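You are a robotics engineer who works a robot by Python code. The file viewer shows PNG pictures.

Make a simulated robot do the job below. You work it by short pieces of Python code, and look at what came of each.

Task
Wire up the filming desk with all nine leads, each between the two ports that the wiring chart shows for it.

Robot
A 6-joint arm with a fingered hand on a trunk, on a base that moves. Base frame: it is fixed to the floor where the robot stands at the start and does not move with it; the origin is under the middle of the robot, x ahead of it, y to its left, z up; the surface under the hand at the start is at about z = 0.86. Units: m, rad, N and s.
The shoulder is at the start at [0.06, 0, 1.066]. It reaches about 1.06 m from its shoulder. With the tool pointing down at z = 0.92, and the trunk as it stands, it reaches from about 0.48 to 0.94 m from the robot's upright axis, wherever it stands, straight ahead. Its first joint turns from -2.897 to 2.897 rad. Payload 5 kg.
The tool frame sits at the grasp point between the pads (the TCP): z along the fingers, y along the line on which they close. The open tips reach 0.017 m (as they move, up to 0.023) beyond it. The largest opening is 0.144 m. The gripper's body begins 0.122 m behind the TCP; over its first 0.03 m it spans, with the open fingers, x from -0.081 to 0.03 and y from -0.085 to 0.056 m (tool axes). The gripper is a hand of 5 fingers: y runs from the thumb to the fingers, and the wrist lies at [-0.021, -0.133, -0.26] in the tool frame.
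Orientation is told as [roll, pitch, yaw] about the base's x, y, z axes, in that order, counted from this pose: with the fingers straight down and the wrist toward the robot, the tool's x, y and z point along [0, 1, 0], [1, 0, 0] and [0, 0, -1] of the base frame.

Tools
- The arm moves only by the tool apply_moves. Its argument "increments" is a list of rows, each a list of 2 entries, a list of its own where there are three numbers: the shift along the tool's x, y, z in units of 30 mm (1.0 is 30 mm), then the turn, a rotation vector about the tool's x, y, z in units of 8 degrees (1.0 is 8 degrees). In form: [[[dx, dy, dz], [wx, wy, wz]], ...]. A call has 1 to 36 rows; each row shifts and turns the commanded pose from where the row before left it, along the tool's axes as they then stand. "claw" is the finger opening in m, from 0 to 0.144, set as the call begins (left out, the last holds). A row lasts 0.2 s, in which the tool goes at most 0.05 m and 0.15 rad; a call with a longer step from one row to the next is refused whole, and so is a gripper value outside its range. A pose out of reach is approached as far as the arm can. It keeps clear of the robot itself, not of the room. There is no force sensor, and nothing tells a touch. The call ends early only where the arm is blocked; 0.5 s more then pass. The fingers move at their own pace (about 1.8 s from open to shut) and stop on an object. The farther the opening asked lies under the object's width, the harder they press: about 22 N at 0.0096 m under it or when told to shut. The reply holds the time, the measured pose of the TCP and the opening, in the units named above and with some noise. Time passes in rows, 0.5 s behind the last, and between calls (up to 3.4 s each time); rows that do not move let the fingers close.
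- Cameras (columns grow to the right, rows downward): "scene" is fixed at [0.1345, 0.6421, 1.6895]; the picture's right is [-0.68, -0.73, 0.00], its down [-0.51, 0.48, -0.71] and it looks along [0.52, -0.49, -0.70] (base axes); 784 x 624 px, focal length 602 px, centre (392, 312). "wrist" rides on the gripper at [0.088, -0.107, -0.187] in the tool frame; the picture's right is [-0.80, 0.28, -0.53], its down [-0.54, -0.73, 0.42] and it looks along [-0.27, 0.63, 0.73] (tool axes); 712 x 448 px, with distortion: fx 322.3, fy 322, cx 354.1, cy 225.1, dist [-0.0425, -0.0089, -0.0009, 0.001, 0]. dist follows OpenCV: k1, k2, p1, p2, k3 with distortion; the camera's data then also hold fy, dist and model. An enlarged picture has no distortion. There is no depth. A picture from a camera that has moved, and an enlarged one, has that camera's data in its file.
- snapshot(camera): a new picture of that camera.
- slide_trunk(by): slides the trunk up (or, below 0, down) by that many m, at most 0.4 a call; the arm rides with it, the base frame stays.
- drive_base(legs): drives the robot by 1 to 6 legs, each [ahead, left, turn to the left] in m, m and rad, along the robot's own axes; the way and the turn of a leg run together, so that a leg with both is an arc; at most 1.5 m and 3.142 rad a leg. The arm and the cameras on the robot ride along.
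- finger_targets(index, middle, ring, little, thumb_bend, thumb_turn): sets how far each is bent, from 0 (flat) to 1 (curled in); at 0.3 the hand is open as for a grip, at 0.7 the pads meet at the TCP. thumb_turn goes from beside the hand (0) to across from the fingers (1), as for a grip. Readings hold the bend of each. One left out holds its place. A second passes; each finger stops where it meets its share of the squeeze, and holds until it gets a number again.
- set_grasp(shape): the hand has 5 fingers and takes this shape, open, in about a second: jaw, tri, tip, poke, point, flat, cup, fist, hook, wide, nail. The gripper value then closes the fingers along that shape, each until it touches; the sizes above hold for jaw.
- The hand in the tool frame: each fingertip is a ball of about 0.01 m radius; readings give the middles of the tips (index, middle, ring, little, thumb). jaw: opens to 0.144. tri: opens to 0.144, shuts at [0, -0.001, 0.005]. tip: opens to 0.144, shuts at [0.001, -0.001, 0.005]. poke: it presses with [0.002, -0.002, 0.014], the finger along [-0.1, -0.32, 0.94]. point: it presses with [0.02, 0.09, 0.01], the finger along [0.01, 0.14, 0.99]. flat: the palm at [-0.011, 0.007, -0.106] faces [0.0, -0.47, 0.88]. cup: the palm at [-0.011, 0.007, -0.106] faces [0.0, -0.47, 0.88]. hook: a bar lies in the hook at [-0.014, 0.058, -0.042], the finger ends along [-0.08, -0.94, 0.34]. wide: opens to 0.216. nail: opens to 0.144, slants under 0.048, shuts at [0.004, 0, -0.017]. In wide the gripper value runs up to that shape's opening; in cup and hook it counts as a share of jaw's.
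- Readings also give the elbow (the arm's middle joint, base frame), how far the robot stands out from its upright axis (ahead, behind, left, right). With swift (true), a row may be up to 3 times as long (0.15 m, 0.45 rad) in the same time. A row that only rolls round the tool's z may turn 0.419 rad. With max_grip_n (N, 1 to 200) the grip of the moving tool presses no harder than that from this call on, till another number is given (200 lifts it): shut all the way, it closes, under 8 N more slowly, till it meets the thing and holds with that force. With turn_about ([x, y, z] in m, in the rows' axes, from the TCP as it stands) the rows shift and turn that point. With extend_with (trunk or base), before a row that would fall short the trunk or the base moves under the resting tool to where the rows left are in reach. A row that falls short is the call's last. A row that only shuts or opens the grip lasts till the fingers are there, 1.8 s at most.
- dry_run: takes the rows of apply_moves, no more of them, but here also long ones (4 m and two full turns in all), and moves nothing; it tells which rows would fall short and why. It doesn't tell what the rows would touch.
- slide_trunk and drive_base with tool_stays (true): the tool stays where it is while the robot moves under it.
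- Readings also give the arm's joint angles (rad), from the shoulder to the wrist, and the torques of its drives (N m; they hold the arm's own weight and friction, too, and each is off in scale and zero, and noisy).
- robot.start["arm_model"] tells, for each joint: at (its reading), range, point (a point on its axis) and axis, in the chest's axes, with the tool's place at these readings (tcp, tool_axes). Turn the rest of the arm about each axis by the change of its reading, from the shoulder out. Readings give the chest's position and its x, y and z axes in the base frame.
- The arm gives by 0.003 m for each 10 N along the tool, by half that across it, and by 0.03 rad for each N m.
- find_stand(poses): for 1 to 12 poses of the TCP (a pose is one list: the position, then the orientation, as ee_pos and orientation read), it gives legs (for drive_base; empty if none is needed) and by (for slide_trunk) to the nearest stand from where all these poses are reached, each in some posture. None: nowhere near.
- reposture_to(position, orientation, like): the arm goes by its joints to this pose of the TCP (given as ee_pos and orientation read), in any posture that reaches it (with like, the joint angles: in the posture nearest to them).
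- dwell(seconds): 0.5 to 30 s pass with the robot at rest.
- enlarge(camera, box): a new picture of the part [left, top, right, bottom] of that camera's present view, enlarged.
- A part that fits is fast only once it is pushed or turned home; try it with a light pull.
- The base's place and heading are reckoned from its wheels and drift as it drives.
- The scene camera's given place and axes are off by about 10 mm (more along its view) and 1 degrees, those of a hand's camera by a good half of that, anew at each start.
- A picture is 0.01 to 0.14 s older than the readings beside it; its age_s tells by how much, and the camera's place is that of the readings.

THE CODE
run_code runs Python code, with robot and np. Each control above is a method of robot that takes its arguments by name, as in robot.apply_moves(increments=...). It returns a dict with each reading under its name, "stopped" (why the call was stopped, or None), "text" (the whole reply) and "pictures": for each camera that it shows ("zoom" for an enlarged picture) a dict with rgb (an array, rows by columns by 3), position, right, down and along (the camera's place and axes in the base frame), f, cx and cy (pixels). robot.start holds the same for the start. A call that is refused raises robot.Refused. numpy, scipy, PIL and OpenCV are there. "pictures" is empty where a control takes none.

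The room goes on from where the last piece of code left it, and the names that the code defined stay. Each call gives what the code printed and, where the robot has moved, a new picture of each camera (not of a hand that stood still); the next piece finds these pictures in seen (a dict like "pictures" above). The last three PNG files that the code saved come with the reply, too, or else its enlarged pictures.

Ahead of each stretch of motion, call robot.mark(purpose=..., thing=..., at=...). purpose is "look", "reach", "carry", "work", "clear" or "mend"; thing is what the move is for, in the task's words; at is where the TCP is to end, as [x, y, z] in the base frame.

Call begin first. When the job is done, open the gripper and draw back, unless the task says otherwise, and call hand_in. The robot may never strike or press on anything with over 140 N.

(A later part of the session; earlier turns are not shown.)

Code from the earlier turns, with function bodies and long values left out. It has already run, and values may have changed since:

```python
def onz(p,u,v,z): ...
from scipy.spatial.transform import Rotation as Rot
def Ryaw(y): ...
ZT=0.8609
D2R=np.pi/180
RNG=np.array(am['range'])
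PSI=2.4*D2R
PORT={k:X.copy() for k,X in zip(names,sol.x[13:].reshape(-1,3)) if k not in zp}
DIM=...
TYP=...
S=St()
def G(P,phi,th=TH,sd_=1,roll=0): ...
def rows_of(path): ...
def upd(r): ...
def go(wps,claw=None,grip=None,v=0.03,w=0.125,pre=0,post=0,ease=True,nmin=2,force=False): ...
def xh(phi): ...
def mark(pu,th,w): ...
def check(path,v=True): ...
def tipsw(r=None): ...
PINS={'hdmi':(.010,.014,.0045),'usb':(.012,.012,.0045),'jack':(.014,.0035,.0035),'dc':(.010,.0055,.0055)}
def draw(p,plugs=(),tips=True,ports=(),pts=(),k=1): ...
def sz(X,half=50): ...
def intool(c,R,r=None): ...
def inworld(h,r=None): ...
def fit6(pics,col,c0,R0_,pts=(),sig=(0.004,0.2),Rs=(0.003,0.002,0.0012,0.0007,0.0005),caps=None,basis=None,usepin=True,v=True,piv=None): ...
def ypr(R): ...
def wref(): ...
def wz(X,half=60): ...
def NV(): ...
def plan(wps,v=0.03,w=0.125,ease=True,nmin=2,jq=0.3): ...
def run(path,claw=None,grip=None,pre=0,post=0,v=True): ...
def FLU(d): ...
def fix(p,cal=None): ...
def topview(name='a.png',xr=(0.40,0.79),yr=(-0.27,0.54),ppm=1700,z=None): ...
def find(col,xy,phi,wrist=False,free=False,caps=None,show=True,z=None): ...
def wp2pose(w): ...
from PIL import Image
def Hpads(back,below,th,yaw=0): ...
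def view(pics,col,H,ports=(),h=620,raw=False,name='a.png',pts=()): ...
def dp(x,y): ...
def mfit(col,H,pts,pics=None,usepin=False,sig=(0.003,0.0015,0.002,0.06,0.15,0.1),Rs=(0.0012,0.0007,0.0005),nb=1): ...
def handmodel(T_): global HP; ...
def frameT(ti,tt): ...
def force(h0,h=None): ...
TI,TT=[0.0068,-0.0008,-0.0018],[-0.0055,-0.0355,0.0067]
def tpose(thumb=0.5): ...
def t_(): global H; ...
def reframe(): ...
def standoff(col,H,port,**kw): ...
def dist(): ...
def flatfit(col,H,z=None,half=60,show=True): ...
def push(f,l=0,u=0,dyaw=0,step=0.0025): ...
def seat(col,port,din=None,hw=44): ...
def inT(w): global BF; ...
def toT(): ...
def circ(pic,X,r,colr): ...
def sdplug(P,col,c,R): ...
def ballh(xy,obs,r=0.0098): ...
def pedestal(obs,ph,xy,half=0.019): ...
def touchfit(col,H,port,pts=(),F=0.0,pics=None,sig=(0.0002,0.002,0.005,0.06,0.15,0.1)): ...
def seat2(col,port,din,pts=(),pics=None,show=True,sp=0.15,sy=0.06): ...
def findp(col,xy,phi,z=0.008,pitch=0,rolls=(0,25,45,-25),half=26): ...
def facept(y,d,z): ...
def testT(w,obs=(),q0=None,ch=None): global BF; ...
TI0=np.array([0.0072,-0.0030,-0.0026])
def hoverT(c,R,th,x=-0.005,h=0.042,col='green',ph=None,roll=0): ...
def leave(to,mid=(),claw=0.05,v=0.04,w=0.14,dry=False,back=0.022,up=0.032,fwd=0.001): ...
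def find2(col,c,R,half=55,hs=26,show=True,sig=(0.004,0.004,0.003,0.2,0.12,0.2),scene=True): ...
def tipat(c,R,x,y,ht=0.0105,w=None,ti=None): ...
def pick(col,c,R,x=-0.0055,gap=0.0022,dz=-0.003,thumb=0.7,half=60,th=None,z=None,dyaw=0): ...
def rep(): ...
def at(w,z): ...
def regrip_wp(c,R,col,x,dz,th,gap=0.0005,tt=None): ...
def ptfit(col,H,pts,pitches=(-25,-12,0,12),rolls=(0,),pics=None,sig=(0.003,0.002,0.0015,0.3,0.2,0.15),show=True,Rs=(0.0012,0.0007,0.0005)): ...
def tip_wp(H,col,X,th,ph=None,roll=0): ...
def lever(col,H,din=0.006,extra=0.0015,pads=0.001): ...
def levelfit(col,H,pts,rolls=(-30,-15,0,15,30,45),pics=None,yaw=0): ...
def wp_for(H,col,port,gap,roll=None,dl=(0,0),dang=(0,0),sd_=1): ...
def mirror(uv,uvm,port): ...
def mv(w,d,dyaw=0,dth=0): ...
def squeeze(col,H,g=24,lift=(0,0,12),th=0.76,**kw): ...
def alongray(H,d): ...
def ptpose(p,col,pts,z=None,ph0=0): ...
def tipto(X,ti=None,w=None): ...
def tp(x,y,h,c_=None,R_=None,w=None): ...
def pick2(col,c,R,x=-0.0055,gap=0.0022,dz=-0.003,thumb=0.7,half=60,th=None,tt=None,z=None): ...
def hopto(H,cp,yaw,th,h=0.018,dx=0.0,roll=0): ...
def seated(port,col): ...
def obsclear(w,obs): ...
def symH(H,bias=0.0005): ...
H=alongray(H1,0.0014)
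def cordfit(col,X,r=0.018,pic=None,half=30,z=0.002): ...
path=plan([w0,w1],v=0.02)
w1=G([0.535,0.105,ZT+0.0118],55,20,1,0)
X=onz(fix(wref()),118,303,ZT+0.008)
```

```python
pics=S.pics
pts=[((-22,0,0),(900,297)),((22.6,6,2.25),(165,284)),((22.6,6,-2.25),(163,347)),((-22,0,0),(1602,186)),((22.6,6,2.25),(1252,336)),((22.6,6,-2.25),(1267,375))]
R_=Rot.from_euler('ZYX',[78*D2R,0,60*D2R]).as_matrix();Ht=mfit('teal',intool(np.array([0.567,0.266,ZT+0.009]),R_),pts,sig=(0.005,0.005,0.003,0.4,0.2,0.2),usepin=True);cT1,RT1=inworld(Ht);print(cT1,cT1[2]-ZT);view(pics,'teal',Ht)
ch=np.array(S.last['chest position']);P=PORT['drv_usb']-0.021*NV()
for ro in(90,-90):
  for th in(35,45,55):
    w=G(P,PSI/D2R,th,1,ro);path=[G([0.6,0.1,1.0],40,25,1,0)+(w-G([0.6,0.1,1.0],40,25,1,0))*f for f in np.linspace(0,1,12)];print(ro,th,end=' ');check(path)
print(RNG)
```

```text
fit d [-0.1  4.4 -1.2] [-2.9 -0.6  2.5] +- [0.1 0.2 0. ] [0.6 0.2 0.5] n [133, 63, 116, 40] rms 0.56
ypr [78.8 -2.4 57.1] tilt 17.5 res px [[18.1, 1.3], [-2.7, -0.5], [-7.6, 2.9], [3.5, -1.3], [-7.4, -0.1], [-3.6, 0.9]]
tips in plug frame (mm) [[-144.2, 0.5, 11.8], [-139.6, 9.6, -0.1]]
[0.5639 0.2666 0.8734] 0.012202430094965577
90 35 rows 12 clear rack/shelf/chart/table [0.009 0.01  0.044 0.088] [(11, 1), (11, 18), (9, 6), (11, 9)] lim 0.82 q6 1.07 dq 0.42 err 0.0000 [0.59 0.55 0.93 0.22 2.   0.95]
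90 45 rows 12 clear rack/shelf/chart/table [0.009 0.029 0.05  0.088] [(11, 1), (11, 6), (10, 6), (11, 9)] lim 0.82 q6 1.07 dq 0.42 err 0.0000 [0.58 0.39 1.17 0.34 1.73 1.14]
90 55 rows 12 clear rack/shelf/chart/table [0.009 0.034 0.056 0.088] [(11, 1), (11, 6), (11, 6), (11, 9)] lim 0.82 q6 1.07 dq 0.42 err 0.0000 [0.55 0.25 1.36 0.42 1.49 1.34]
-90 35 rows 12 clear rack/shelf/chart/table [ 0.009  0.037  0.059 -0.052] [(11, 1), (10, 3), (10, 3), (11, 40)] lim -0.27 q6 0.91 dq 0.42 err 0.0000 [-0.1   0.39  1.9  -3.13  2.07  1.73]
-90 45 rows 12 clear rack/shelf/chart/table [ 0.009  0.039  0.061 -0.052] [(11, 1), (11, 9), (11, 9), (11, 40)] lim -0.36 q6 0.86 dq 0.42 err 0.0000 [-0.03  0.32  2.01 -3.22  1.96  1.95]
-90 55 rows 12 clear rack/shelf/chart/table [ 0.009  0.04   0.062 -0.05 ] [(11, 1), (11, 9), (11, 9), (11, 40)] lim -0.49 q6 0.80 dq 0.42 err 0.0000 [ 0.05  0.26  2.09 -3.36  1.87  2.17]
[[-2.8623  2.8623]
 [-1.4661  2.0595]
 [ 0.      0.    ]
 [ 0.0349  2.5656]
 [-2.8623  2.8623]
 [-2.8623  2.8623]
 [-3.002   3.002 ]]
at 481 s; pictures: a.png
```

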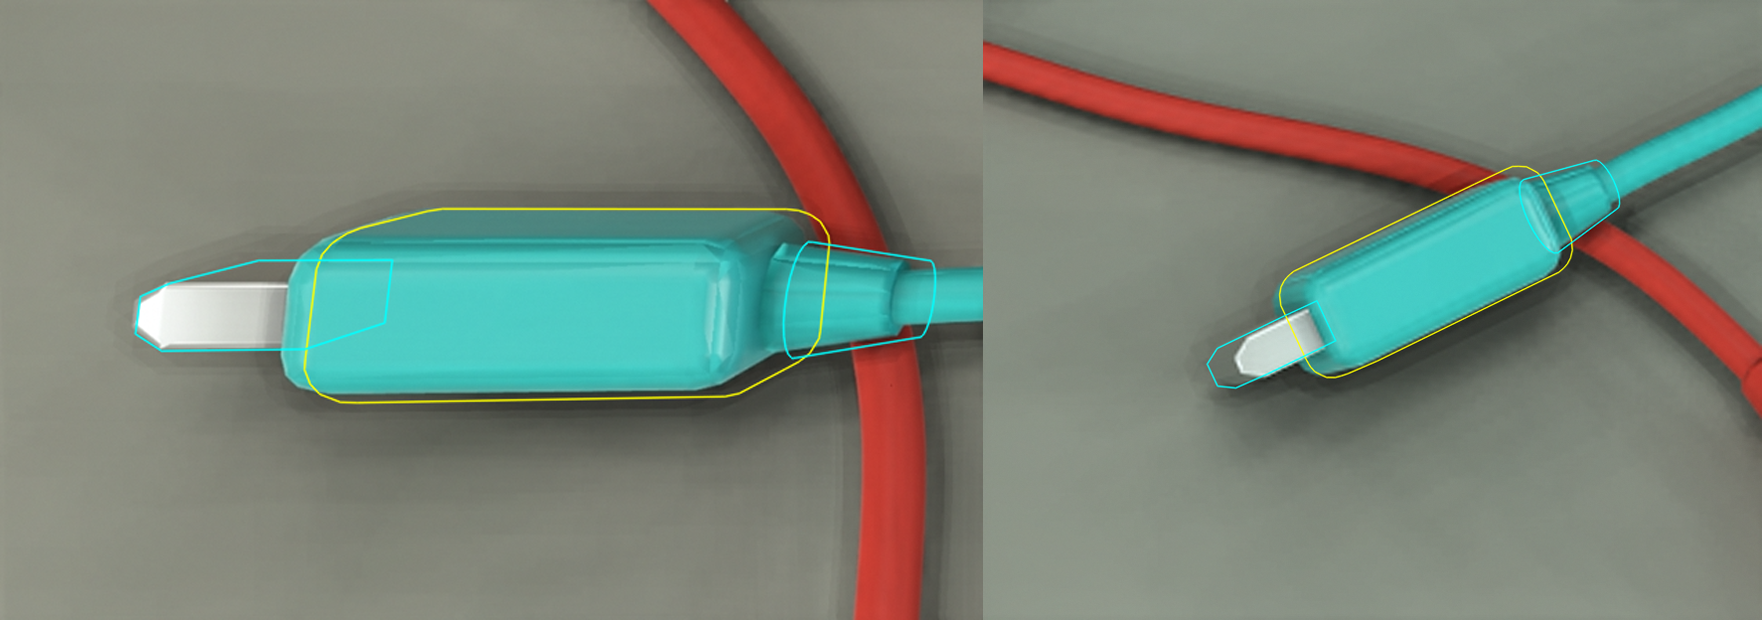

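```python
def dry(path):
    r=robot.dry_run(increments=rows_of(path[:36]));print(r['text'][:400])
DIM['usb']=(0.028,0.0166,0.0116,0.003)
to=G(np.r_[(cT1-0.006*xh(79))[:2],ZT+0.04],79,36,1,0);path=[S.w]+plan([at(S.w*0.9+to*0.1,0.04),at(S.w*0.4+to*0.6,0.05),to],v=0.035);check(path);dry(path+[at(to,0.012)])
to2=G(np.r_[(cT1-0.006*xh(79))[:2],ZT+0.0125],79,42,1,0);check([to2]*4);dry([to2])
```

```text
rows 8 clear rack/shelf/chart/table [0.137 0.145 0.163 0.018] [(7, 9), (7, 4), (6, 4), (0, 2)] lim 0.40 q6 0.75 dq 0.18 err 0.0000 [ 0.08 -0.33  2.11  0.5   0.76 -0.28]
would fall short: row 2, 3 (row 2: the arm would meet the robot's body; short by 0.015 m and 0.017 rad; another posture of the arm reaches the last pose; with extend_with the robot looks for a place from which the rows are in reach)
fingertips at the last pose, as now bent (base frame): [[0.572, 0.26, 0.871], [0.546, 0.2, 0.934], [0.538, 0.176, 0.928], [0.533, 0.158, 0.924], [0.556, 0.261, 0.871]]
rows 4 clear rack/shelf/chart/table [0.138 0.17  0.19  0.012] [(0, 9), (0, 4), (0, 4), (0, 14)] lim 0.35 q6 0.73 dq 1.14 err 0.0000 [ 0.14 -0.31  2.21  0.8   0.73 -0.53]
would fall short: row 1 (row 1: the arm would meet the robot's body; short by 0.136 m and 0.576 rad; another posture of the arm reaches the last pose; with extend_with the robot looks for a place from which the rows are in reach)
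fingertips at the last pose, as now bent (base frame): [[0.572, 0.26, 0.871], [0.545, 0.194, 0.927], [0.537, 0.17, 0.919], [0.532, 0.153, 0.913], [0.556, 0.261, 0.871]]
at 481 s; pictures: scene, wrist
```

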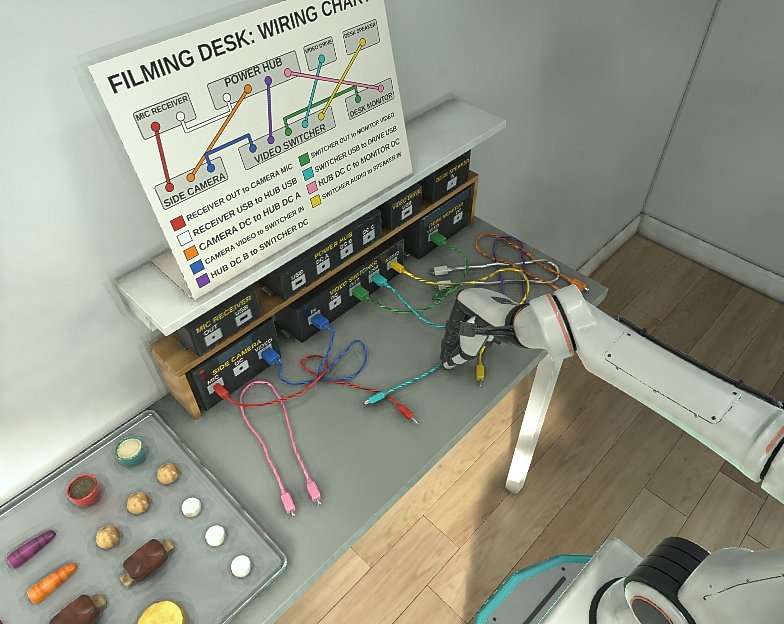

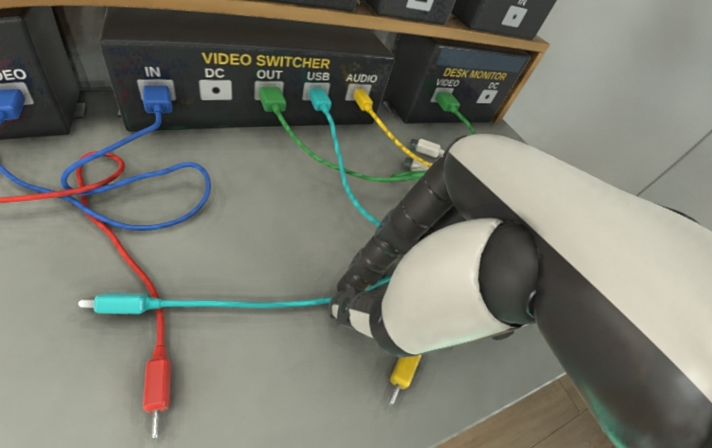

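```python
to=G(np.r_[(cT1-0.006*xh(79))[:2],ZT+0.04],79,40,1,0)
w1=mv(at(S.w,0.036),[14,18,0],dyaw=3);w2=mv(at(S.w*0.4+to*0.6,0.05),[10,0,0]);path=[S.w]+plan([w1,w2,to],v=0.035);check(path);dry(path+[at(to,0.012)])
```

```text
rows 8 clear rack/shelf/chart/table [0.138 0.145 0.162 0.018] [(7, 9), (4, 4), (4, 4), (0, 2)] lim 0.40 q6 0.73 dq 0.25 err 0.0000 [ 0.12 -0.33  2.14  0.64  0.77 -0.39]
every row is in reach
fingertips at the last pose, as now bent (base frame): [[0.572, 0.26, 0.871], [0.545, 0.196, 0.929], [0.538, 0.172, 0.921], [0.532, 0.154, 0.917], [0.556, 0.261, 0.871]]
at 481 s; pictures: scene, wrist
```

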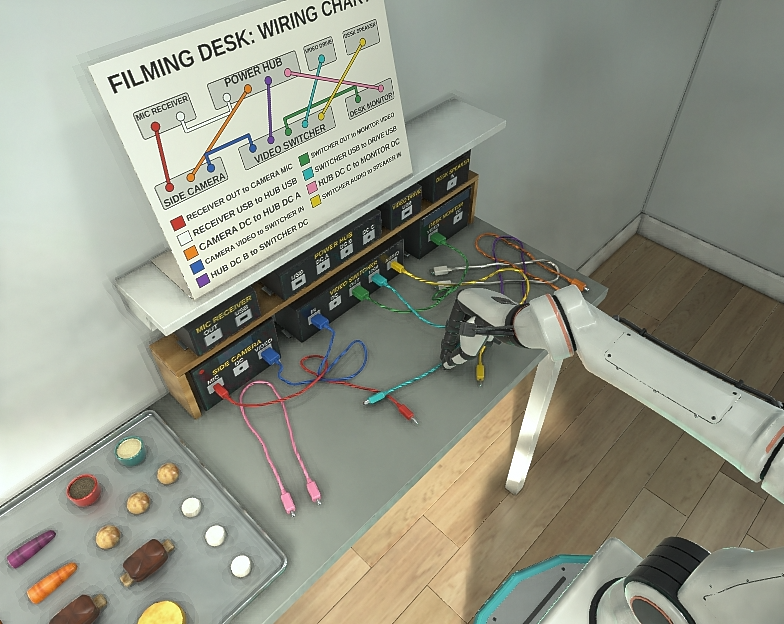

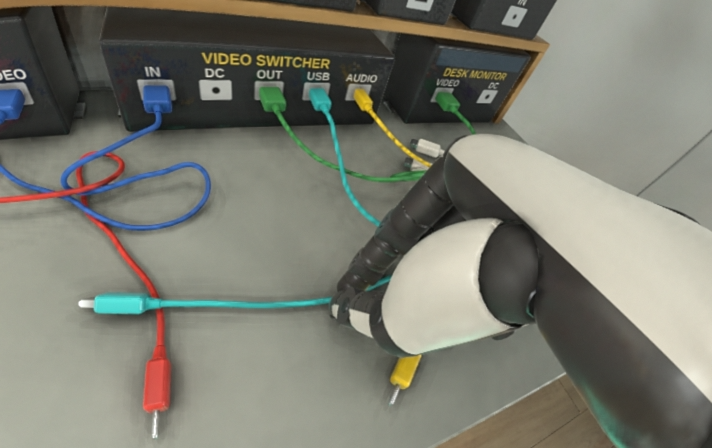

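```python
mark('reach',S.thing,to);r=run([S.w]+path,claw=0.026,grip=12);print(r['fingertips'][0],r['fingertips'][4])
view([wz(cT1,60),sz(cT1,30)],'teal',intool(cT1,RT1))
```

```text
t 483.9 err mm [ 1.3 -1.1 -1.7] mrad [-7.  2. -6.] w 0.0293 tq [-0.45, -10.04, 0.72, -18.81, 1.7, -0.75, -0.32]
[0.0001, 0.0234, 0.0057] [-0.0001, -0.0251, 0.0043]
at 484 s; pictures: scene, wrist, a.png
```

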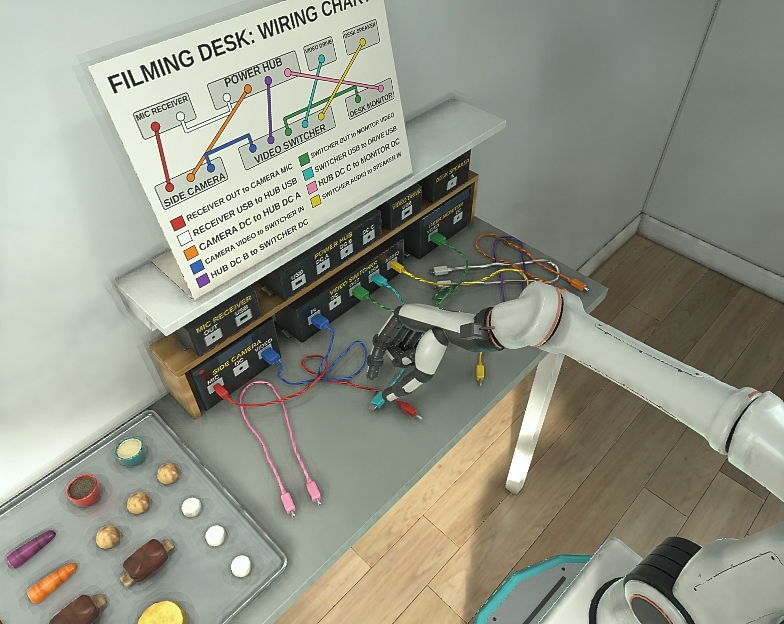

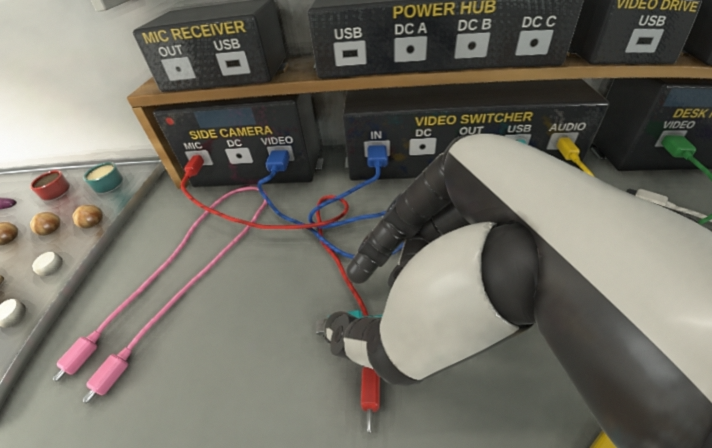

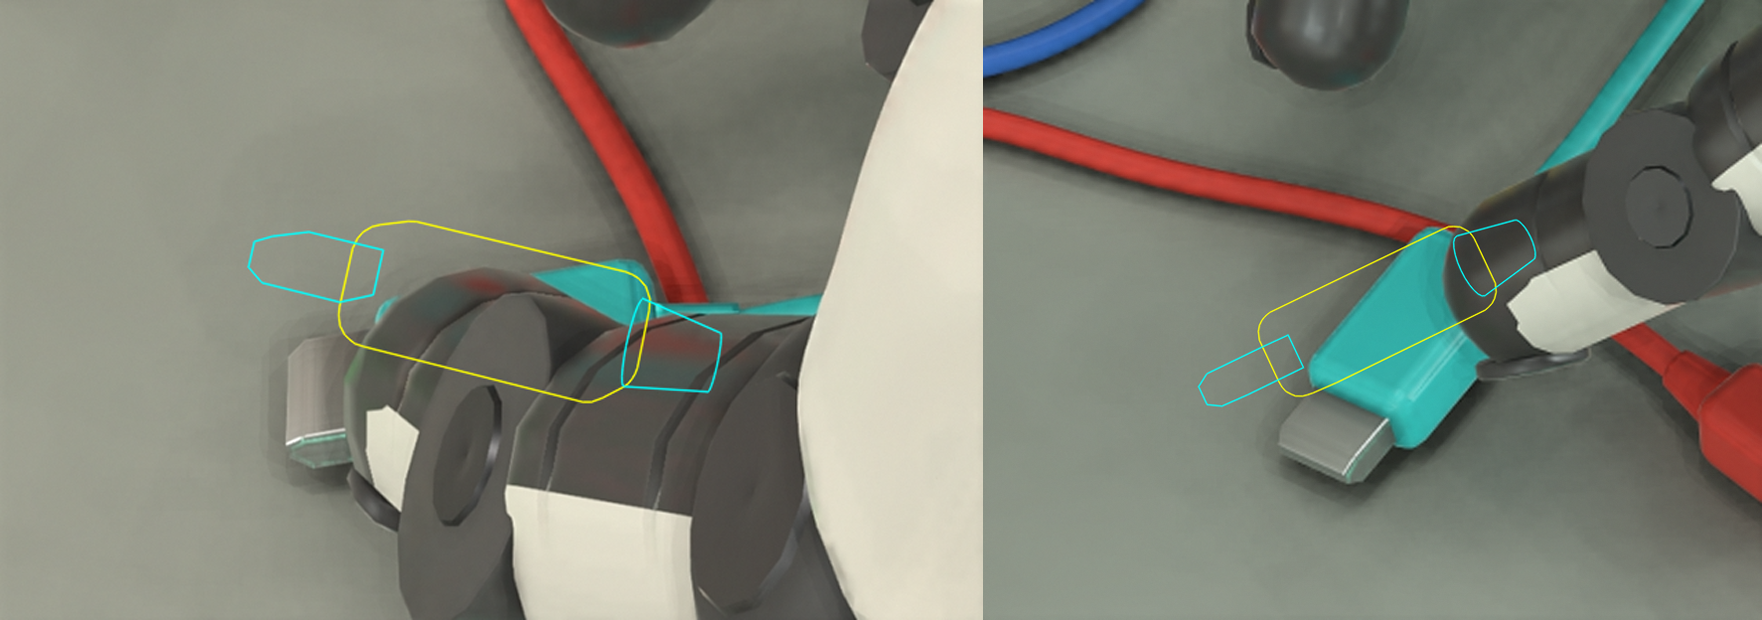

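```python
a=S.pics[1];c0,R0n=ptpose(a,'teal',[((22.6,6,2.25),dp(1355,465)[1]),((22.6,-6,2.25),dp(1288,424)[1]),((14,6,2.25),dp(1388,421)[1])],ph0=100)
cT1,RT1=fit6([a],'teal',c0,R0n,sig=(0.002,0.002,0.0003,0.02,0.03,0.1),Rs=(0.001,0.0007,0.0005));print(cT1,ypr(RT1));cR1,RR1=find('red',(0.513,0.247),178,show=False)
b=sz((cT1+cR1)/2,44);Image.fromarray(draw(b,[('teal',cT1,RT1),('red',cR1,RR1)],tips=False)).save('a.png')
print(testT(hoverT(cT1,RT1,25,col='teal',h=0.0105),[('red',cR1,RR1)],q0=np.array(S.last['joint angles'])))
```

```text
teal [0.561  0.2619] 102.5 res [-0.4  0.1  0.9  0.7 -0.5 -0.8]
fit d [-0.1  0.4 -0. ] [ 0.1 -0.4 -0.6] +- [0.4 0.2 0.3] [1.1 1.6 0.9] n [76, 74] rms 0.09
[0.5607 0.2617 0.867 ] [101.9  -0.4   0.1]
red [0.5132 0.2409 0.8675] [-176.8   -0.1    0.1] d 0.237
[102.  25.   1.   0.] clear [0.081 0.111 0.125 0.008] [ 4  8 19  2] q [ 0.    0.06  1.63 -0.06  1.33 -0.27] e 0.000 obs [0.0011]
[ 0.002   0.0634  0.      1.6306 -0.0648  1.3261 -0.2696]
at 484 s; pictures: a.png
```

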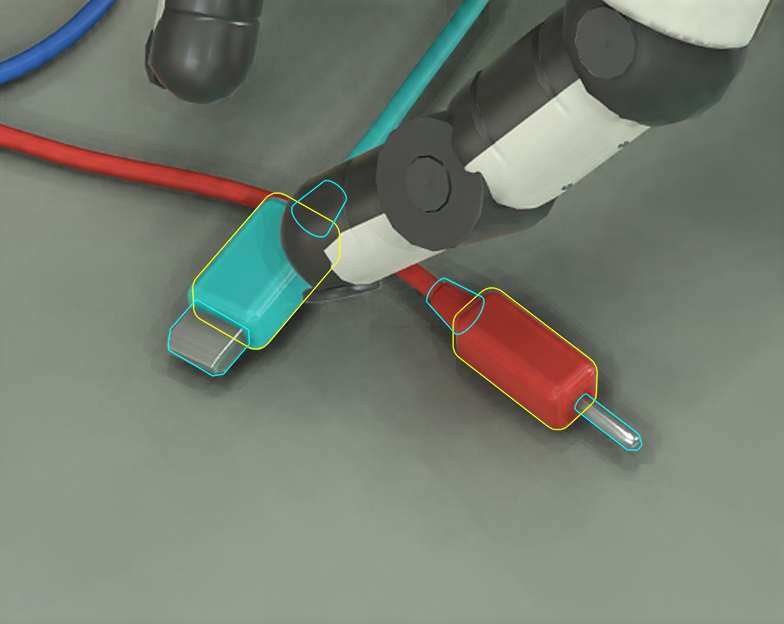

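```python
CAM=np.array([0.088,-0.107,-0.187])
def sight(w,port,d=0.0):
    "how far the line of sight to the port passes outside the wall shelf's edge"
    p,R=wp2pose(w);o=p+R@CAM;X=PORT[port]-d*NV();v=FLU(o-X);return round(float(d-v[0]*(1.10-X[2])/v[2]-0.044),3),v.round(3)
for dt in(-8,0,5,10,15):
    Hx=(H[0],H[1]@Rot.from_euler('y',dt*D2R).as_matrix())
    for gap in(0.012,0,-0.007):
        w=wp_for(Hx,'teal','drv_usb',gap);print(dt,gap,w[3:].round(0),sight(w,'drv_usb'))
    check([w]*4)
P_,ph_=cordfit('red',np.array([0.583,0.257]),r=0.012);print((P_-cT1)@RT1*1000,ph_)
```

```text
-8 0.012 [-27.  42.   1.  22.] (-0.011, array([-0.079,  0.055,  0.223]))
-8 0 [-27.  42.   1.  22.] (-0.016, array([-0.067,  0.055,  0.223]))
-8 -0.007 [-27.  42.   1.  22.] (-0.019, array([-0.06 ,  0.055,  0.223]))
rows 4 clear rack/shelf/chart/table [0.005 0.006 0.02  0.133] [(0, 1), (0, 6), (0, 7), (0, 13)] lim 1.09 q6 1.67 dq 2.30 err 0.0000 [ 0.    0.28  1.14 -1.13  1.67  1.92]
0 0.012 [-24.  49.   1.  26.] (0.003, array([-0.109,  0.055,  0.214]))
0 0 [-24.  49.   1.  26.] (-0.002, array([-0.097,  0.055,  0.214]))
0 -0.007 [-24.  49.   1.  26.] (-0.005, array([-0.09 ,  0.055,  0.214]))
rows 4 clear rack/shelf/chart/table [0.006 0.015 0.036 0.119] [(0, 1), (0, 6), (0, 7), (0, 13)] lim 0.86 q6 1.44 dq 2.53 err 0.0000 [ 0.    0.18  1.33 -1.06  1.44  2.15]
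5 0.012 [-22.  54.   1.  28.] (0.013, array([-0.128,  0.055,  0.207]))
5 0 [-22.  54.   1.  28.] (0.007, array([-0.116,  0.055,  0.207]))
5 -0.007 [-22.  54.   1.  28.] (0.004, array([-0.109,  0.055,  0.207]))
rows 4 clear rack/shelf/chart/table [0.006 0.021 0.043 0.11 ] [(0, 1), (0, 6), (0, 6), (0, 13)] lim 0.72 q6 1.30 dq 2.67 err 0.0000 [ 0.01  0.12  1.44 -1.05  1.3   2.29]
10 0.012 [-19.  60.   1.  30.] (0.023, array([-0.146,  0.055,  0.198]))
10 0 [-19.  60.   1.  30.] (0.018, array([-0.134,  0.055,  0.198]))
10 -0.007 [-19.  60.   1.  30.] (0.015, array([-0.127,  0.055,  0.198]))
rows 4 clear rack/shelf/chart/table [0.006 0.028 0.049 0.102] [(0, 1), (0, 6), (0, 6), (0, 13)] lim 0.57 q6 1.17 dq 2.81 err 0.0000 [ 0.01  0.08  1.53 -1.05  1.17  2.43]
15 0.012 [-16.  65.   1.  31.] (0.035, array([-0.162,  0.055,  0.188]))
15 0 [-16.  65.   1.  31.] (0.03, array([-0.15 ,  0.055,  0.188]))
15 -0.007 [-16.  65.   1.  31.] (0.026, array([-0.143,  0.055,  0.188]))
rows 4 clear rack/shelf/chart/table [0.006 0.034 0.056 0.093] [(0, 1), (0, 6), (0, 6), (0, 13)] lim 0.42 q6 1.05 dq 2.96 err 0.0000 [ 0.01  0.04  1.62 -1.07  1.05  2.58]
red cord [0.5845 0.2546 0.8632] 31.2 342 sd 1.4
[-11.9234 -21.8499  -3.6839] 31.164418094343258
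at 484 s; pictures: 1504_zoom.png
```

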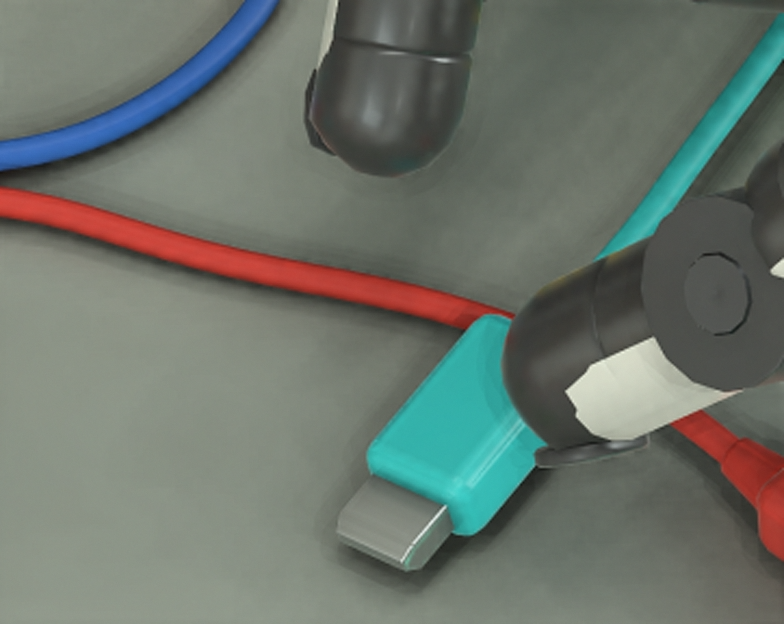

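```python
frameT(TI,TT);handmodel(True);to=hoverT(cT1,RT1,25,col='teal',h=0.043,x=-0.002);mark('reach',S.thing,to);print(S.w,to)
r=go([to],v=0.035,w=0.14,grip=10);r=tpose(0.53);print(((tipsw()[[0,4]]-cT1)@RT1*1000).round(1));c,R=find2('teal',cT1,RT1,sig=(0.003,0.003,0.0005,0.03,0.03,0.1))
```

```text
[  0.5457   0.2624   0.9024  84.8321  40.6256   1.     -24.9974] [  0.5645   0.2605   0.9042 101.9     25.       1.       0.    ]
rows 6 clear rack/shelf/chart/table [0.082 0.098 0.111 0.039] [(5, 4), (5, 8), (5, 8), (0, 5)] lim 0.49 q6 0.84 dq 0.19 err 0.0000 [-0.    0.06  1.55 -0.11  1.42 -0.27]
t 485.9 err mm [ 0.4 -0.3 -4.5] mrad [-1.  0. -4.] w 0.0293 tq [-0.24, -19.81, 1.08, -17.9, 1.05, -0.66, -0.21]
t 487.2 [0.0064, 0.0024, 0.0008] [-0.0017, -0.0426, 0.005]
[[ -2.2 -24.9  29.3]
 [  2.2  20.   37.9]]
fit d [-1.1 -0.6  0.5] [-0.4 -0.5 -0.2] +- [0.2 0.1 0.3] [1.1 0.9 0.4] n [56, 85, 96, 75] rms 0.14
teal [0.5599 0.2628 0.8678] h 6.6 [101.8  -0.5  -0.5] tips [[-3.6, -25.4, 28.5], [0.7, 19.5, 37.1]]
at 487 s; pictures: scene, wrist, a.png
```

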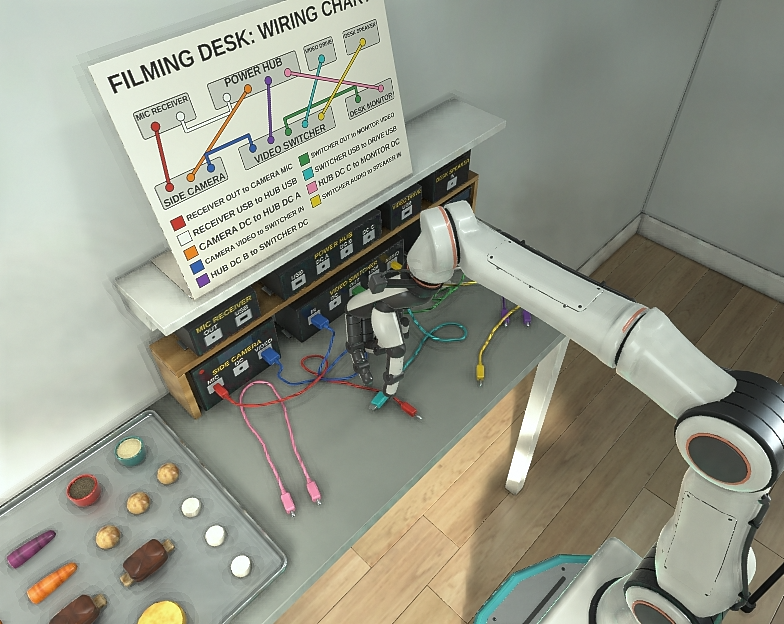

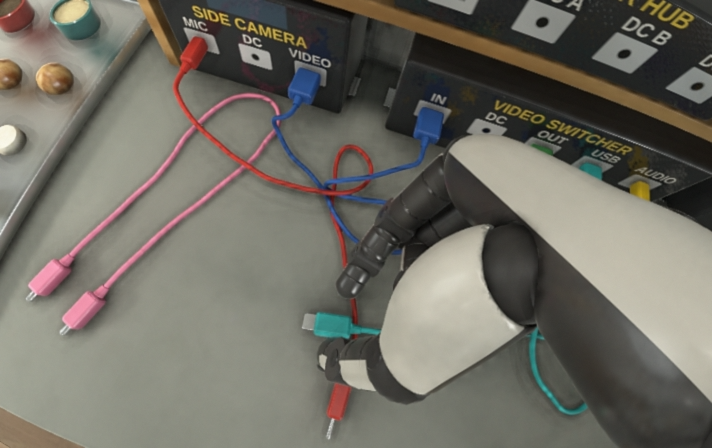

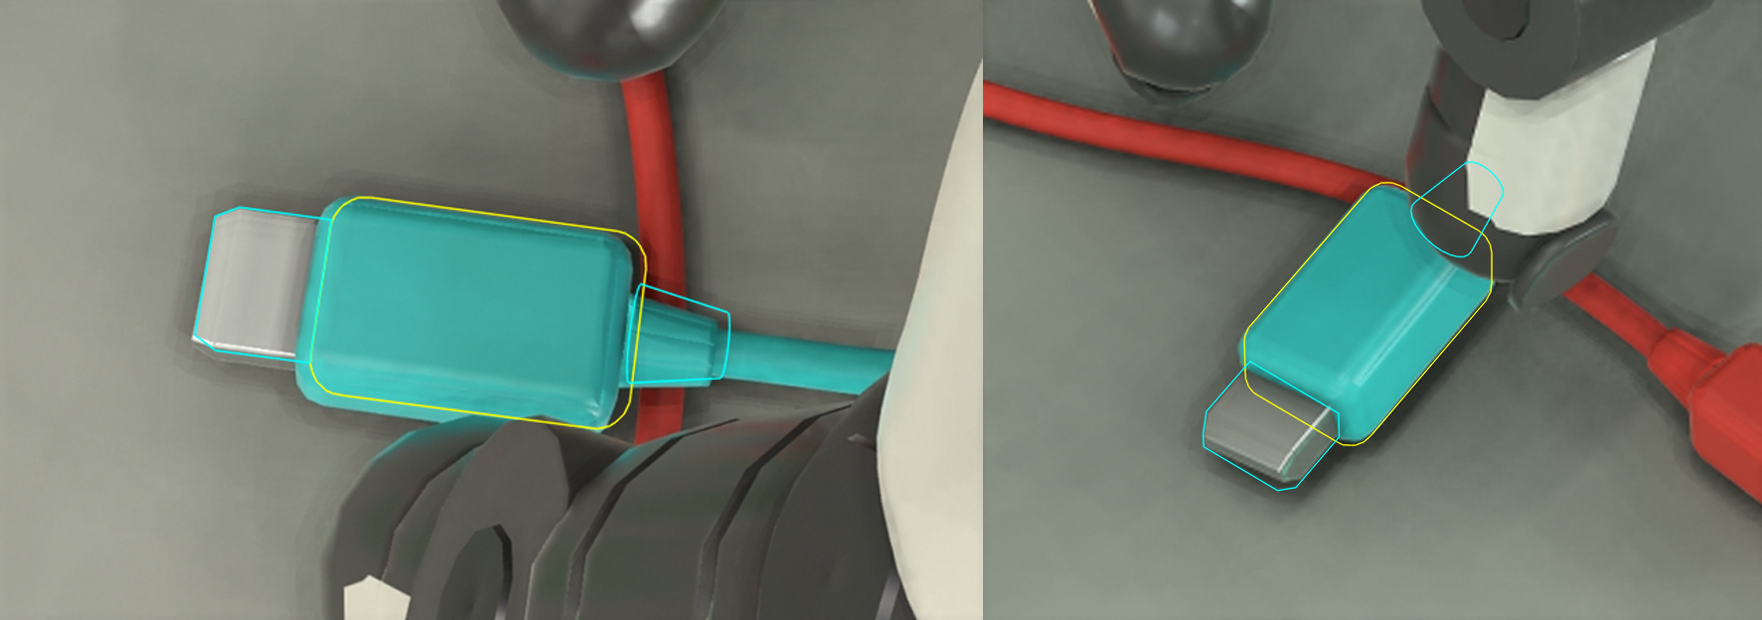

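```python
def pick3(col,c,R,x=-0.006,gap=0.0022,dz=-0.004,thumb=0.7,half=60,slide=0.0,z=None,th=None):
    ph=ypr(R)[0];ph+=360*round((S.w[3]-ph)/360);w=S.w.copy();w[3]=ph
    if th is not None: w[4]=th
    R=Ryaw(ph*D2R);slow=S.last['fingertips'][0][1]>0.001;far=S.last['fingertips'][0][1]>0.008
    w=tipat(c,R,x,-(DIM[TYP[col]][1]/2+0.0095+gap),w=w,ti=TI0 if slow else None);w[2]+=dz
    mark('reach',S.thing,w);ws=w.copy();ws[:3]+=slide*xh(ph);wa=ws.copy();wa[2]+=0.02;n=4 if far else 2
    path=[S.w+(wa-S.w)*i/n for i in range(1,n+1)]+[wa+(ws-wa)*f for f in(0.4,0.72,0.88)]
    path+=[mv((ws+w)/2,[0,0,2]),mv(w,[0,0,1]),w] if slide else [w];check(path);S.h0=h0=S.last
    r=run(path);print(force(h0)[0],(1000*(tipsw()[[0,4],2]-ZT)).round(1),r['fingertips'][0])
    r=robot.finger_targets(thumb_bend=thumb);upd(r);rep()
    return flatfit(col,intool(c-gap*xh(ph+90)*1.5,R),z=z,half=half)
c=c+0.0012*xh(102)+0.0005*xh(192);H=pick3('teal',c,R,x=-0.006,slide=0.005)
```

```text
rows 8 clear rack/shelf/chart/table [0.083 0.101 0.115 0.008] [(0, 4), (0, 8), (0, 8), (7, 2)] lim 0.93 q6 1.32 dq 0.02 err 0.0000 [-0.    0.06  1.64 -0.07  1.32 -0.26]
t 489.3 err mm [ 1.9 -2.6 -2.8] mrad [-1.  0. -3.] w 0.0266 tq [-0.78, -18.21, 0.88, -17.09, 0.74, -0.56, -0.27]
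[-0.   0.5 -2. ] [ 9.6 14.2] [0.0073, -0.0035, -0.0022]
490.6 [0.0073, -0.0014, -0.0023] [-0.0042, -0.0334, 0.0069] [0.74, 1.0, 1.0, 1.0, 0.68, 1.0] F [ 1.1 -1.9 -5.7] h [11.4 10.3] dist 35.2 0.0196
fit d [-0.9 -0.2 -0.1] [ 0.4  0.1 -0.7] +- [0.2 0.2 1.2] [1.6 1.7 0.8] n [55, 86] rms 0.14
teal [0.5636 0.2639 0.8677] h 6.5 [102.1   0.    1.7]
tips in plug frame (mm) [[-4.7, -16.9, 5.4], [-3.9, 18.3, 3.3]]
tilt 25.1
at 491 s; pictures: scene, wrist, a.png
```

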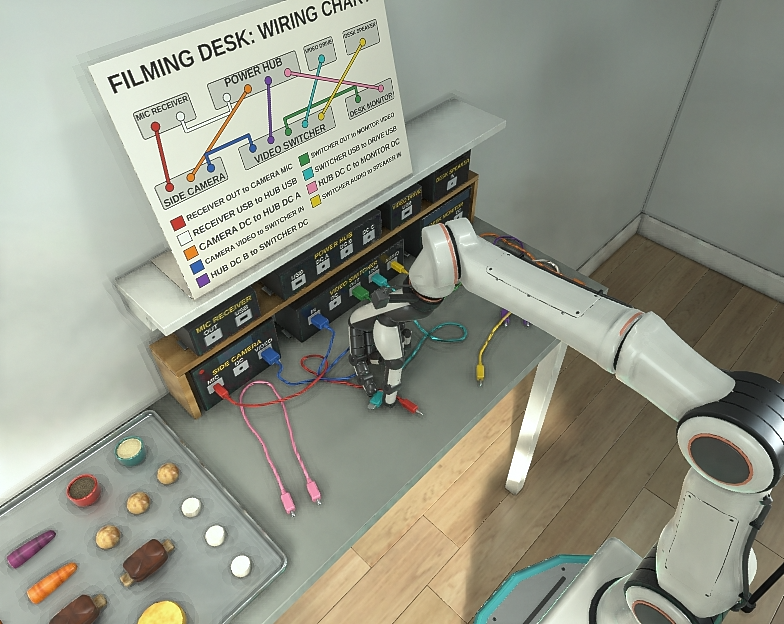

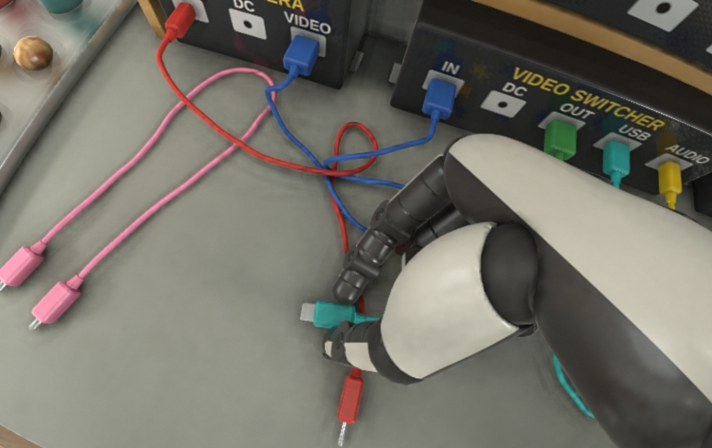

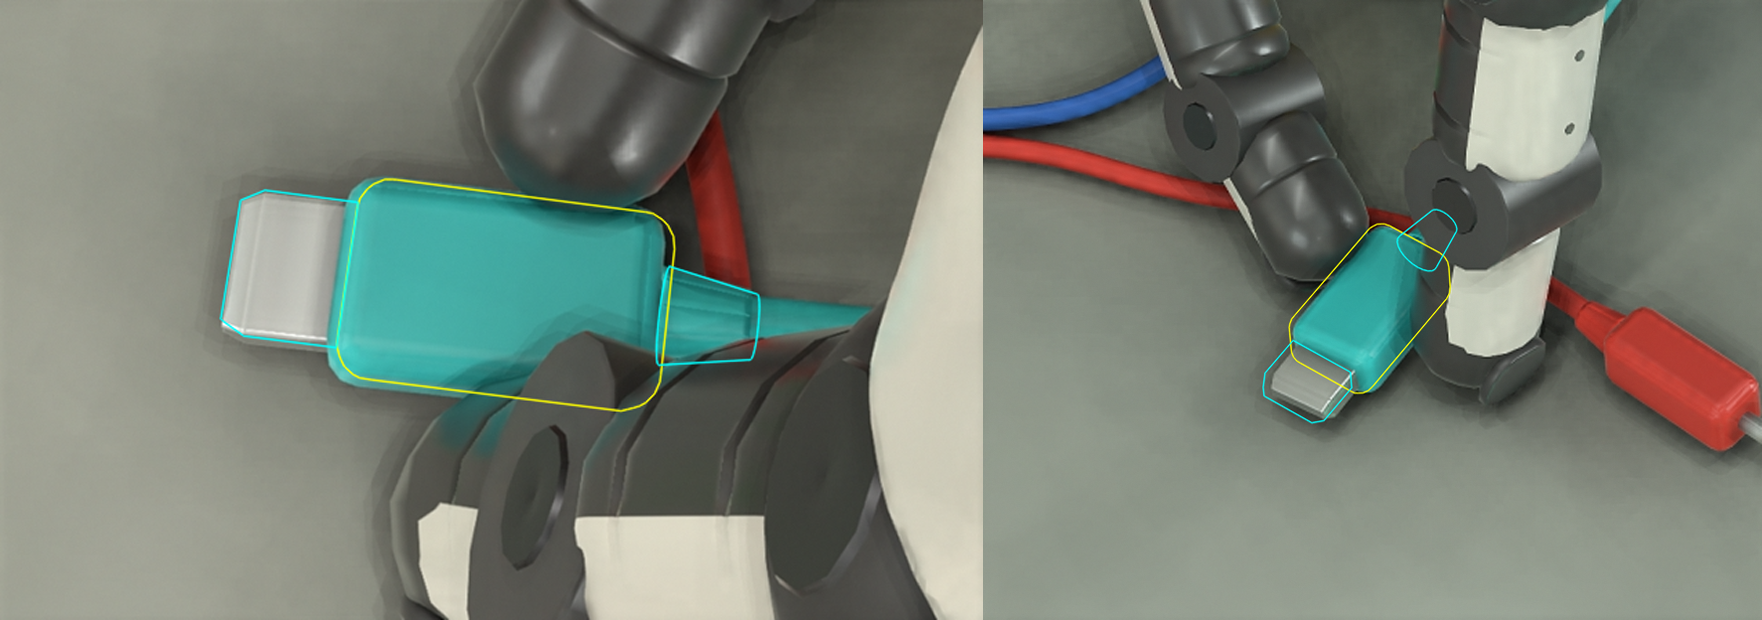

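```python
DIM['usb']=(0.028,0.017,0.012,0.003);PINS['usb']=(0.0095,0.012,0.0045)
H=flatfit('teal',H,show=False);reframe();cp,phc=cordfit('red',np.array([0.603,0.266]),r=0.014)
w=hopto(H,cp,72,29,h=0.0105);print(S.w,w);mark('work',S.thing,w)
wc=w.copy();wc[:2]+=np.array([-0.0015,0.0025]);w0=S.w.copy();wp_=mv(w0,[0,0,-1.5]);wp_[6]+=1.5
path=[wp_,wp_,mv(wp_,[0,0,4.5]),at(w0,0.018),at(w0*0.75+wc*0.25,0.024),at(w0*0.5+wc*0.5,0.025),at(w0*0.25+wc*0.75,0.025),at(w0*0.02+wc*0.98,0.022),at(wc,0.016),at(wc,0.011),at(wc,0.0085)];check(path)
r=run(path);rep();H=flatfit('teal',Hpads(0.0055,0.001,29),z=0.0095)
```

```text
fit d [-0.3 -0.   0. ] [ 0.8 -0.  -0.8] +- [0.2 0.2 1.1] [1.5 1.7 0.7] n [62, 81] rms 0.11
teal [0.5632 0.2645 0.8676] h 6.4 [101.9   0.    1.4]
tips in plug frame (mm) [[-5.3, -17.2, 5.4], [-4.6, 18.0, 3.4]]
tilt 25.1
red cord [0.603  0.266  0.8632] 29.6 267 sd 1.3
[  0.5637   0.2592   0.8723 101.1141  25.0729   1.      -2.0402] [ 0.603   0.266   0.8717 70.7057 29.      1.      0.    ]
rows 11 clear rack/shelf/chart/table [0.073 0.093 0.1   0.003] [(7, 4), (10, 18), (10, 18), (10, 9)] lim 0.87 q6 1.17 dq 0.17 err 0.0000 [-0.05  0.03  1.69 -0.18  1.17  0.42]
t 493.3 err mm [ 0.6 -3.4  1.7] mrad [ 3. -0. -6.] w 0.0195 tq [-1.15, -12.18, 0.85, -13.23, -0.49, -0.56, -0.58]
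493.3 [0.0082, -0.0019, -0.0013] [-0.005, -0.0335, 0.0062] [0.74, 1.0, 1.0, 1.0, 0.7, 1.0] F [  1.4  -0.3 -11.6] h [ 9.9 10.6] dist 35.1 0.0195
fit d [ 0.2 -0.2 -0.3] [0.  0.2 0.8] +- [0.2 0.1 1. ] [1.7 1.6 0.6] n [83, 80] rms 0.08
teal [0.6041 0.2705 0.8704] h 9.2 [74.6  0.2 -0.2]
tips in plug frame (mm) [[-5.5, -16.8, 0.6], [-5.2, 18.3, 1.4]]
tilt 29.4
at 494 s; pictures: scene, wrist, a.png
```

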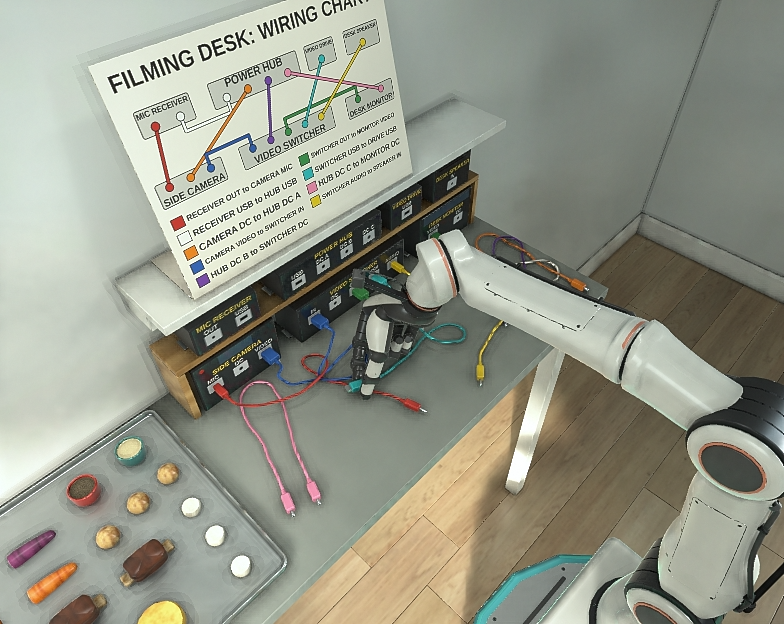

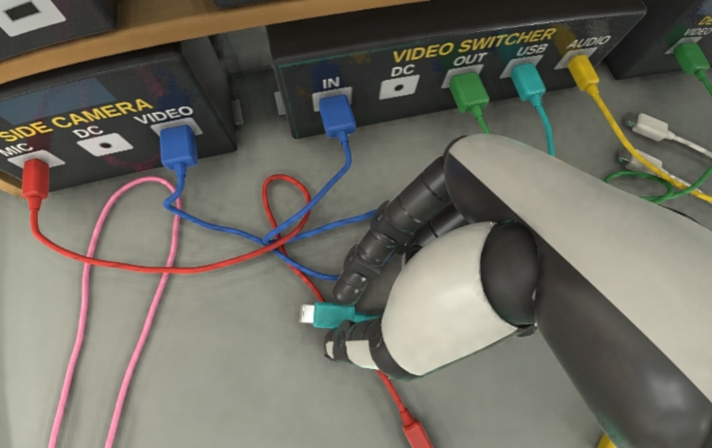

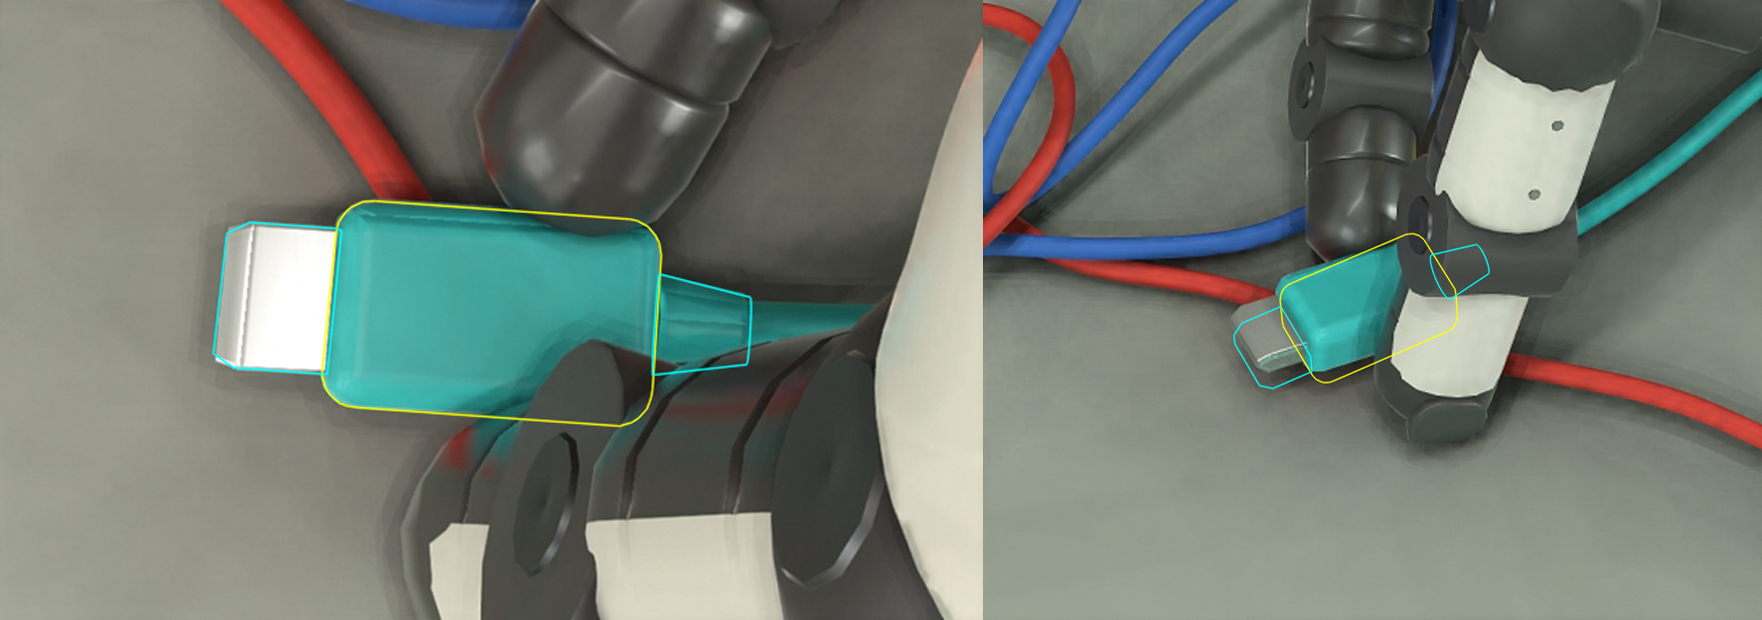

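```python
cR1,RR1=find('red',(0.512,0.236),185,caps=[],show=False);reframe();yw=ypr(RR1)[0]+180;yw=(yw+180)%360-180
w=hopto(H,cR1,yw+6,41,h=0.017,dx=0.0165);print(S.w,w);mark('work',S.thing,w)
wc=w.copy();wc[:2]+=np.array([-0.002,0.002]);w0=S.w.copy()
path=[at(w0,0.016)]+plan([at(w0*0.95+wc*0.05,0.028),at(w0*0.5+wc*0.5,0.04),at(w0*0.05+wc*0.95,0.036),at(wc,0.031)],v=0.03,w=0.135,ease=False)[1:];check(path);dry(path)
```

```text
red [0.5151 0.2312 0.8675] [-163.2   -0.     0.1] d 0.236
[ 0.6013  0.2687  0.8697 74.5306 29.7253  1.      1.045 ] [ 0.5303  0.2376  0.8782 22.5767 41.      1.      0.    ]
rows 8 clear rack/shelf/chart/table [0.073 0.094 0.101 0.01 ] [(0, 4), (0, 18), (0, 18), (0, 9)] lim 0.44 q6 1.10 dq 0.24 err 0.0000 [-0.27 -0.42  2.12 -0.71  1.14  1.8 ]
every row is in reach
fingertips at the last pose, as now bent (base frame): [[0.534, 0.222, 0.889], [0.475, 0.195, 0.94], [0.453, 0.198, 0.934], [0.436, 0.195, 0.931], [0.523, 0.254, 0.888]]
at 494 s; pictures: scene, wrist, 1521_zoom.png
```

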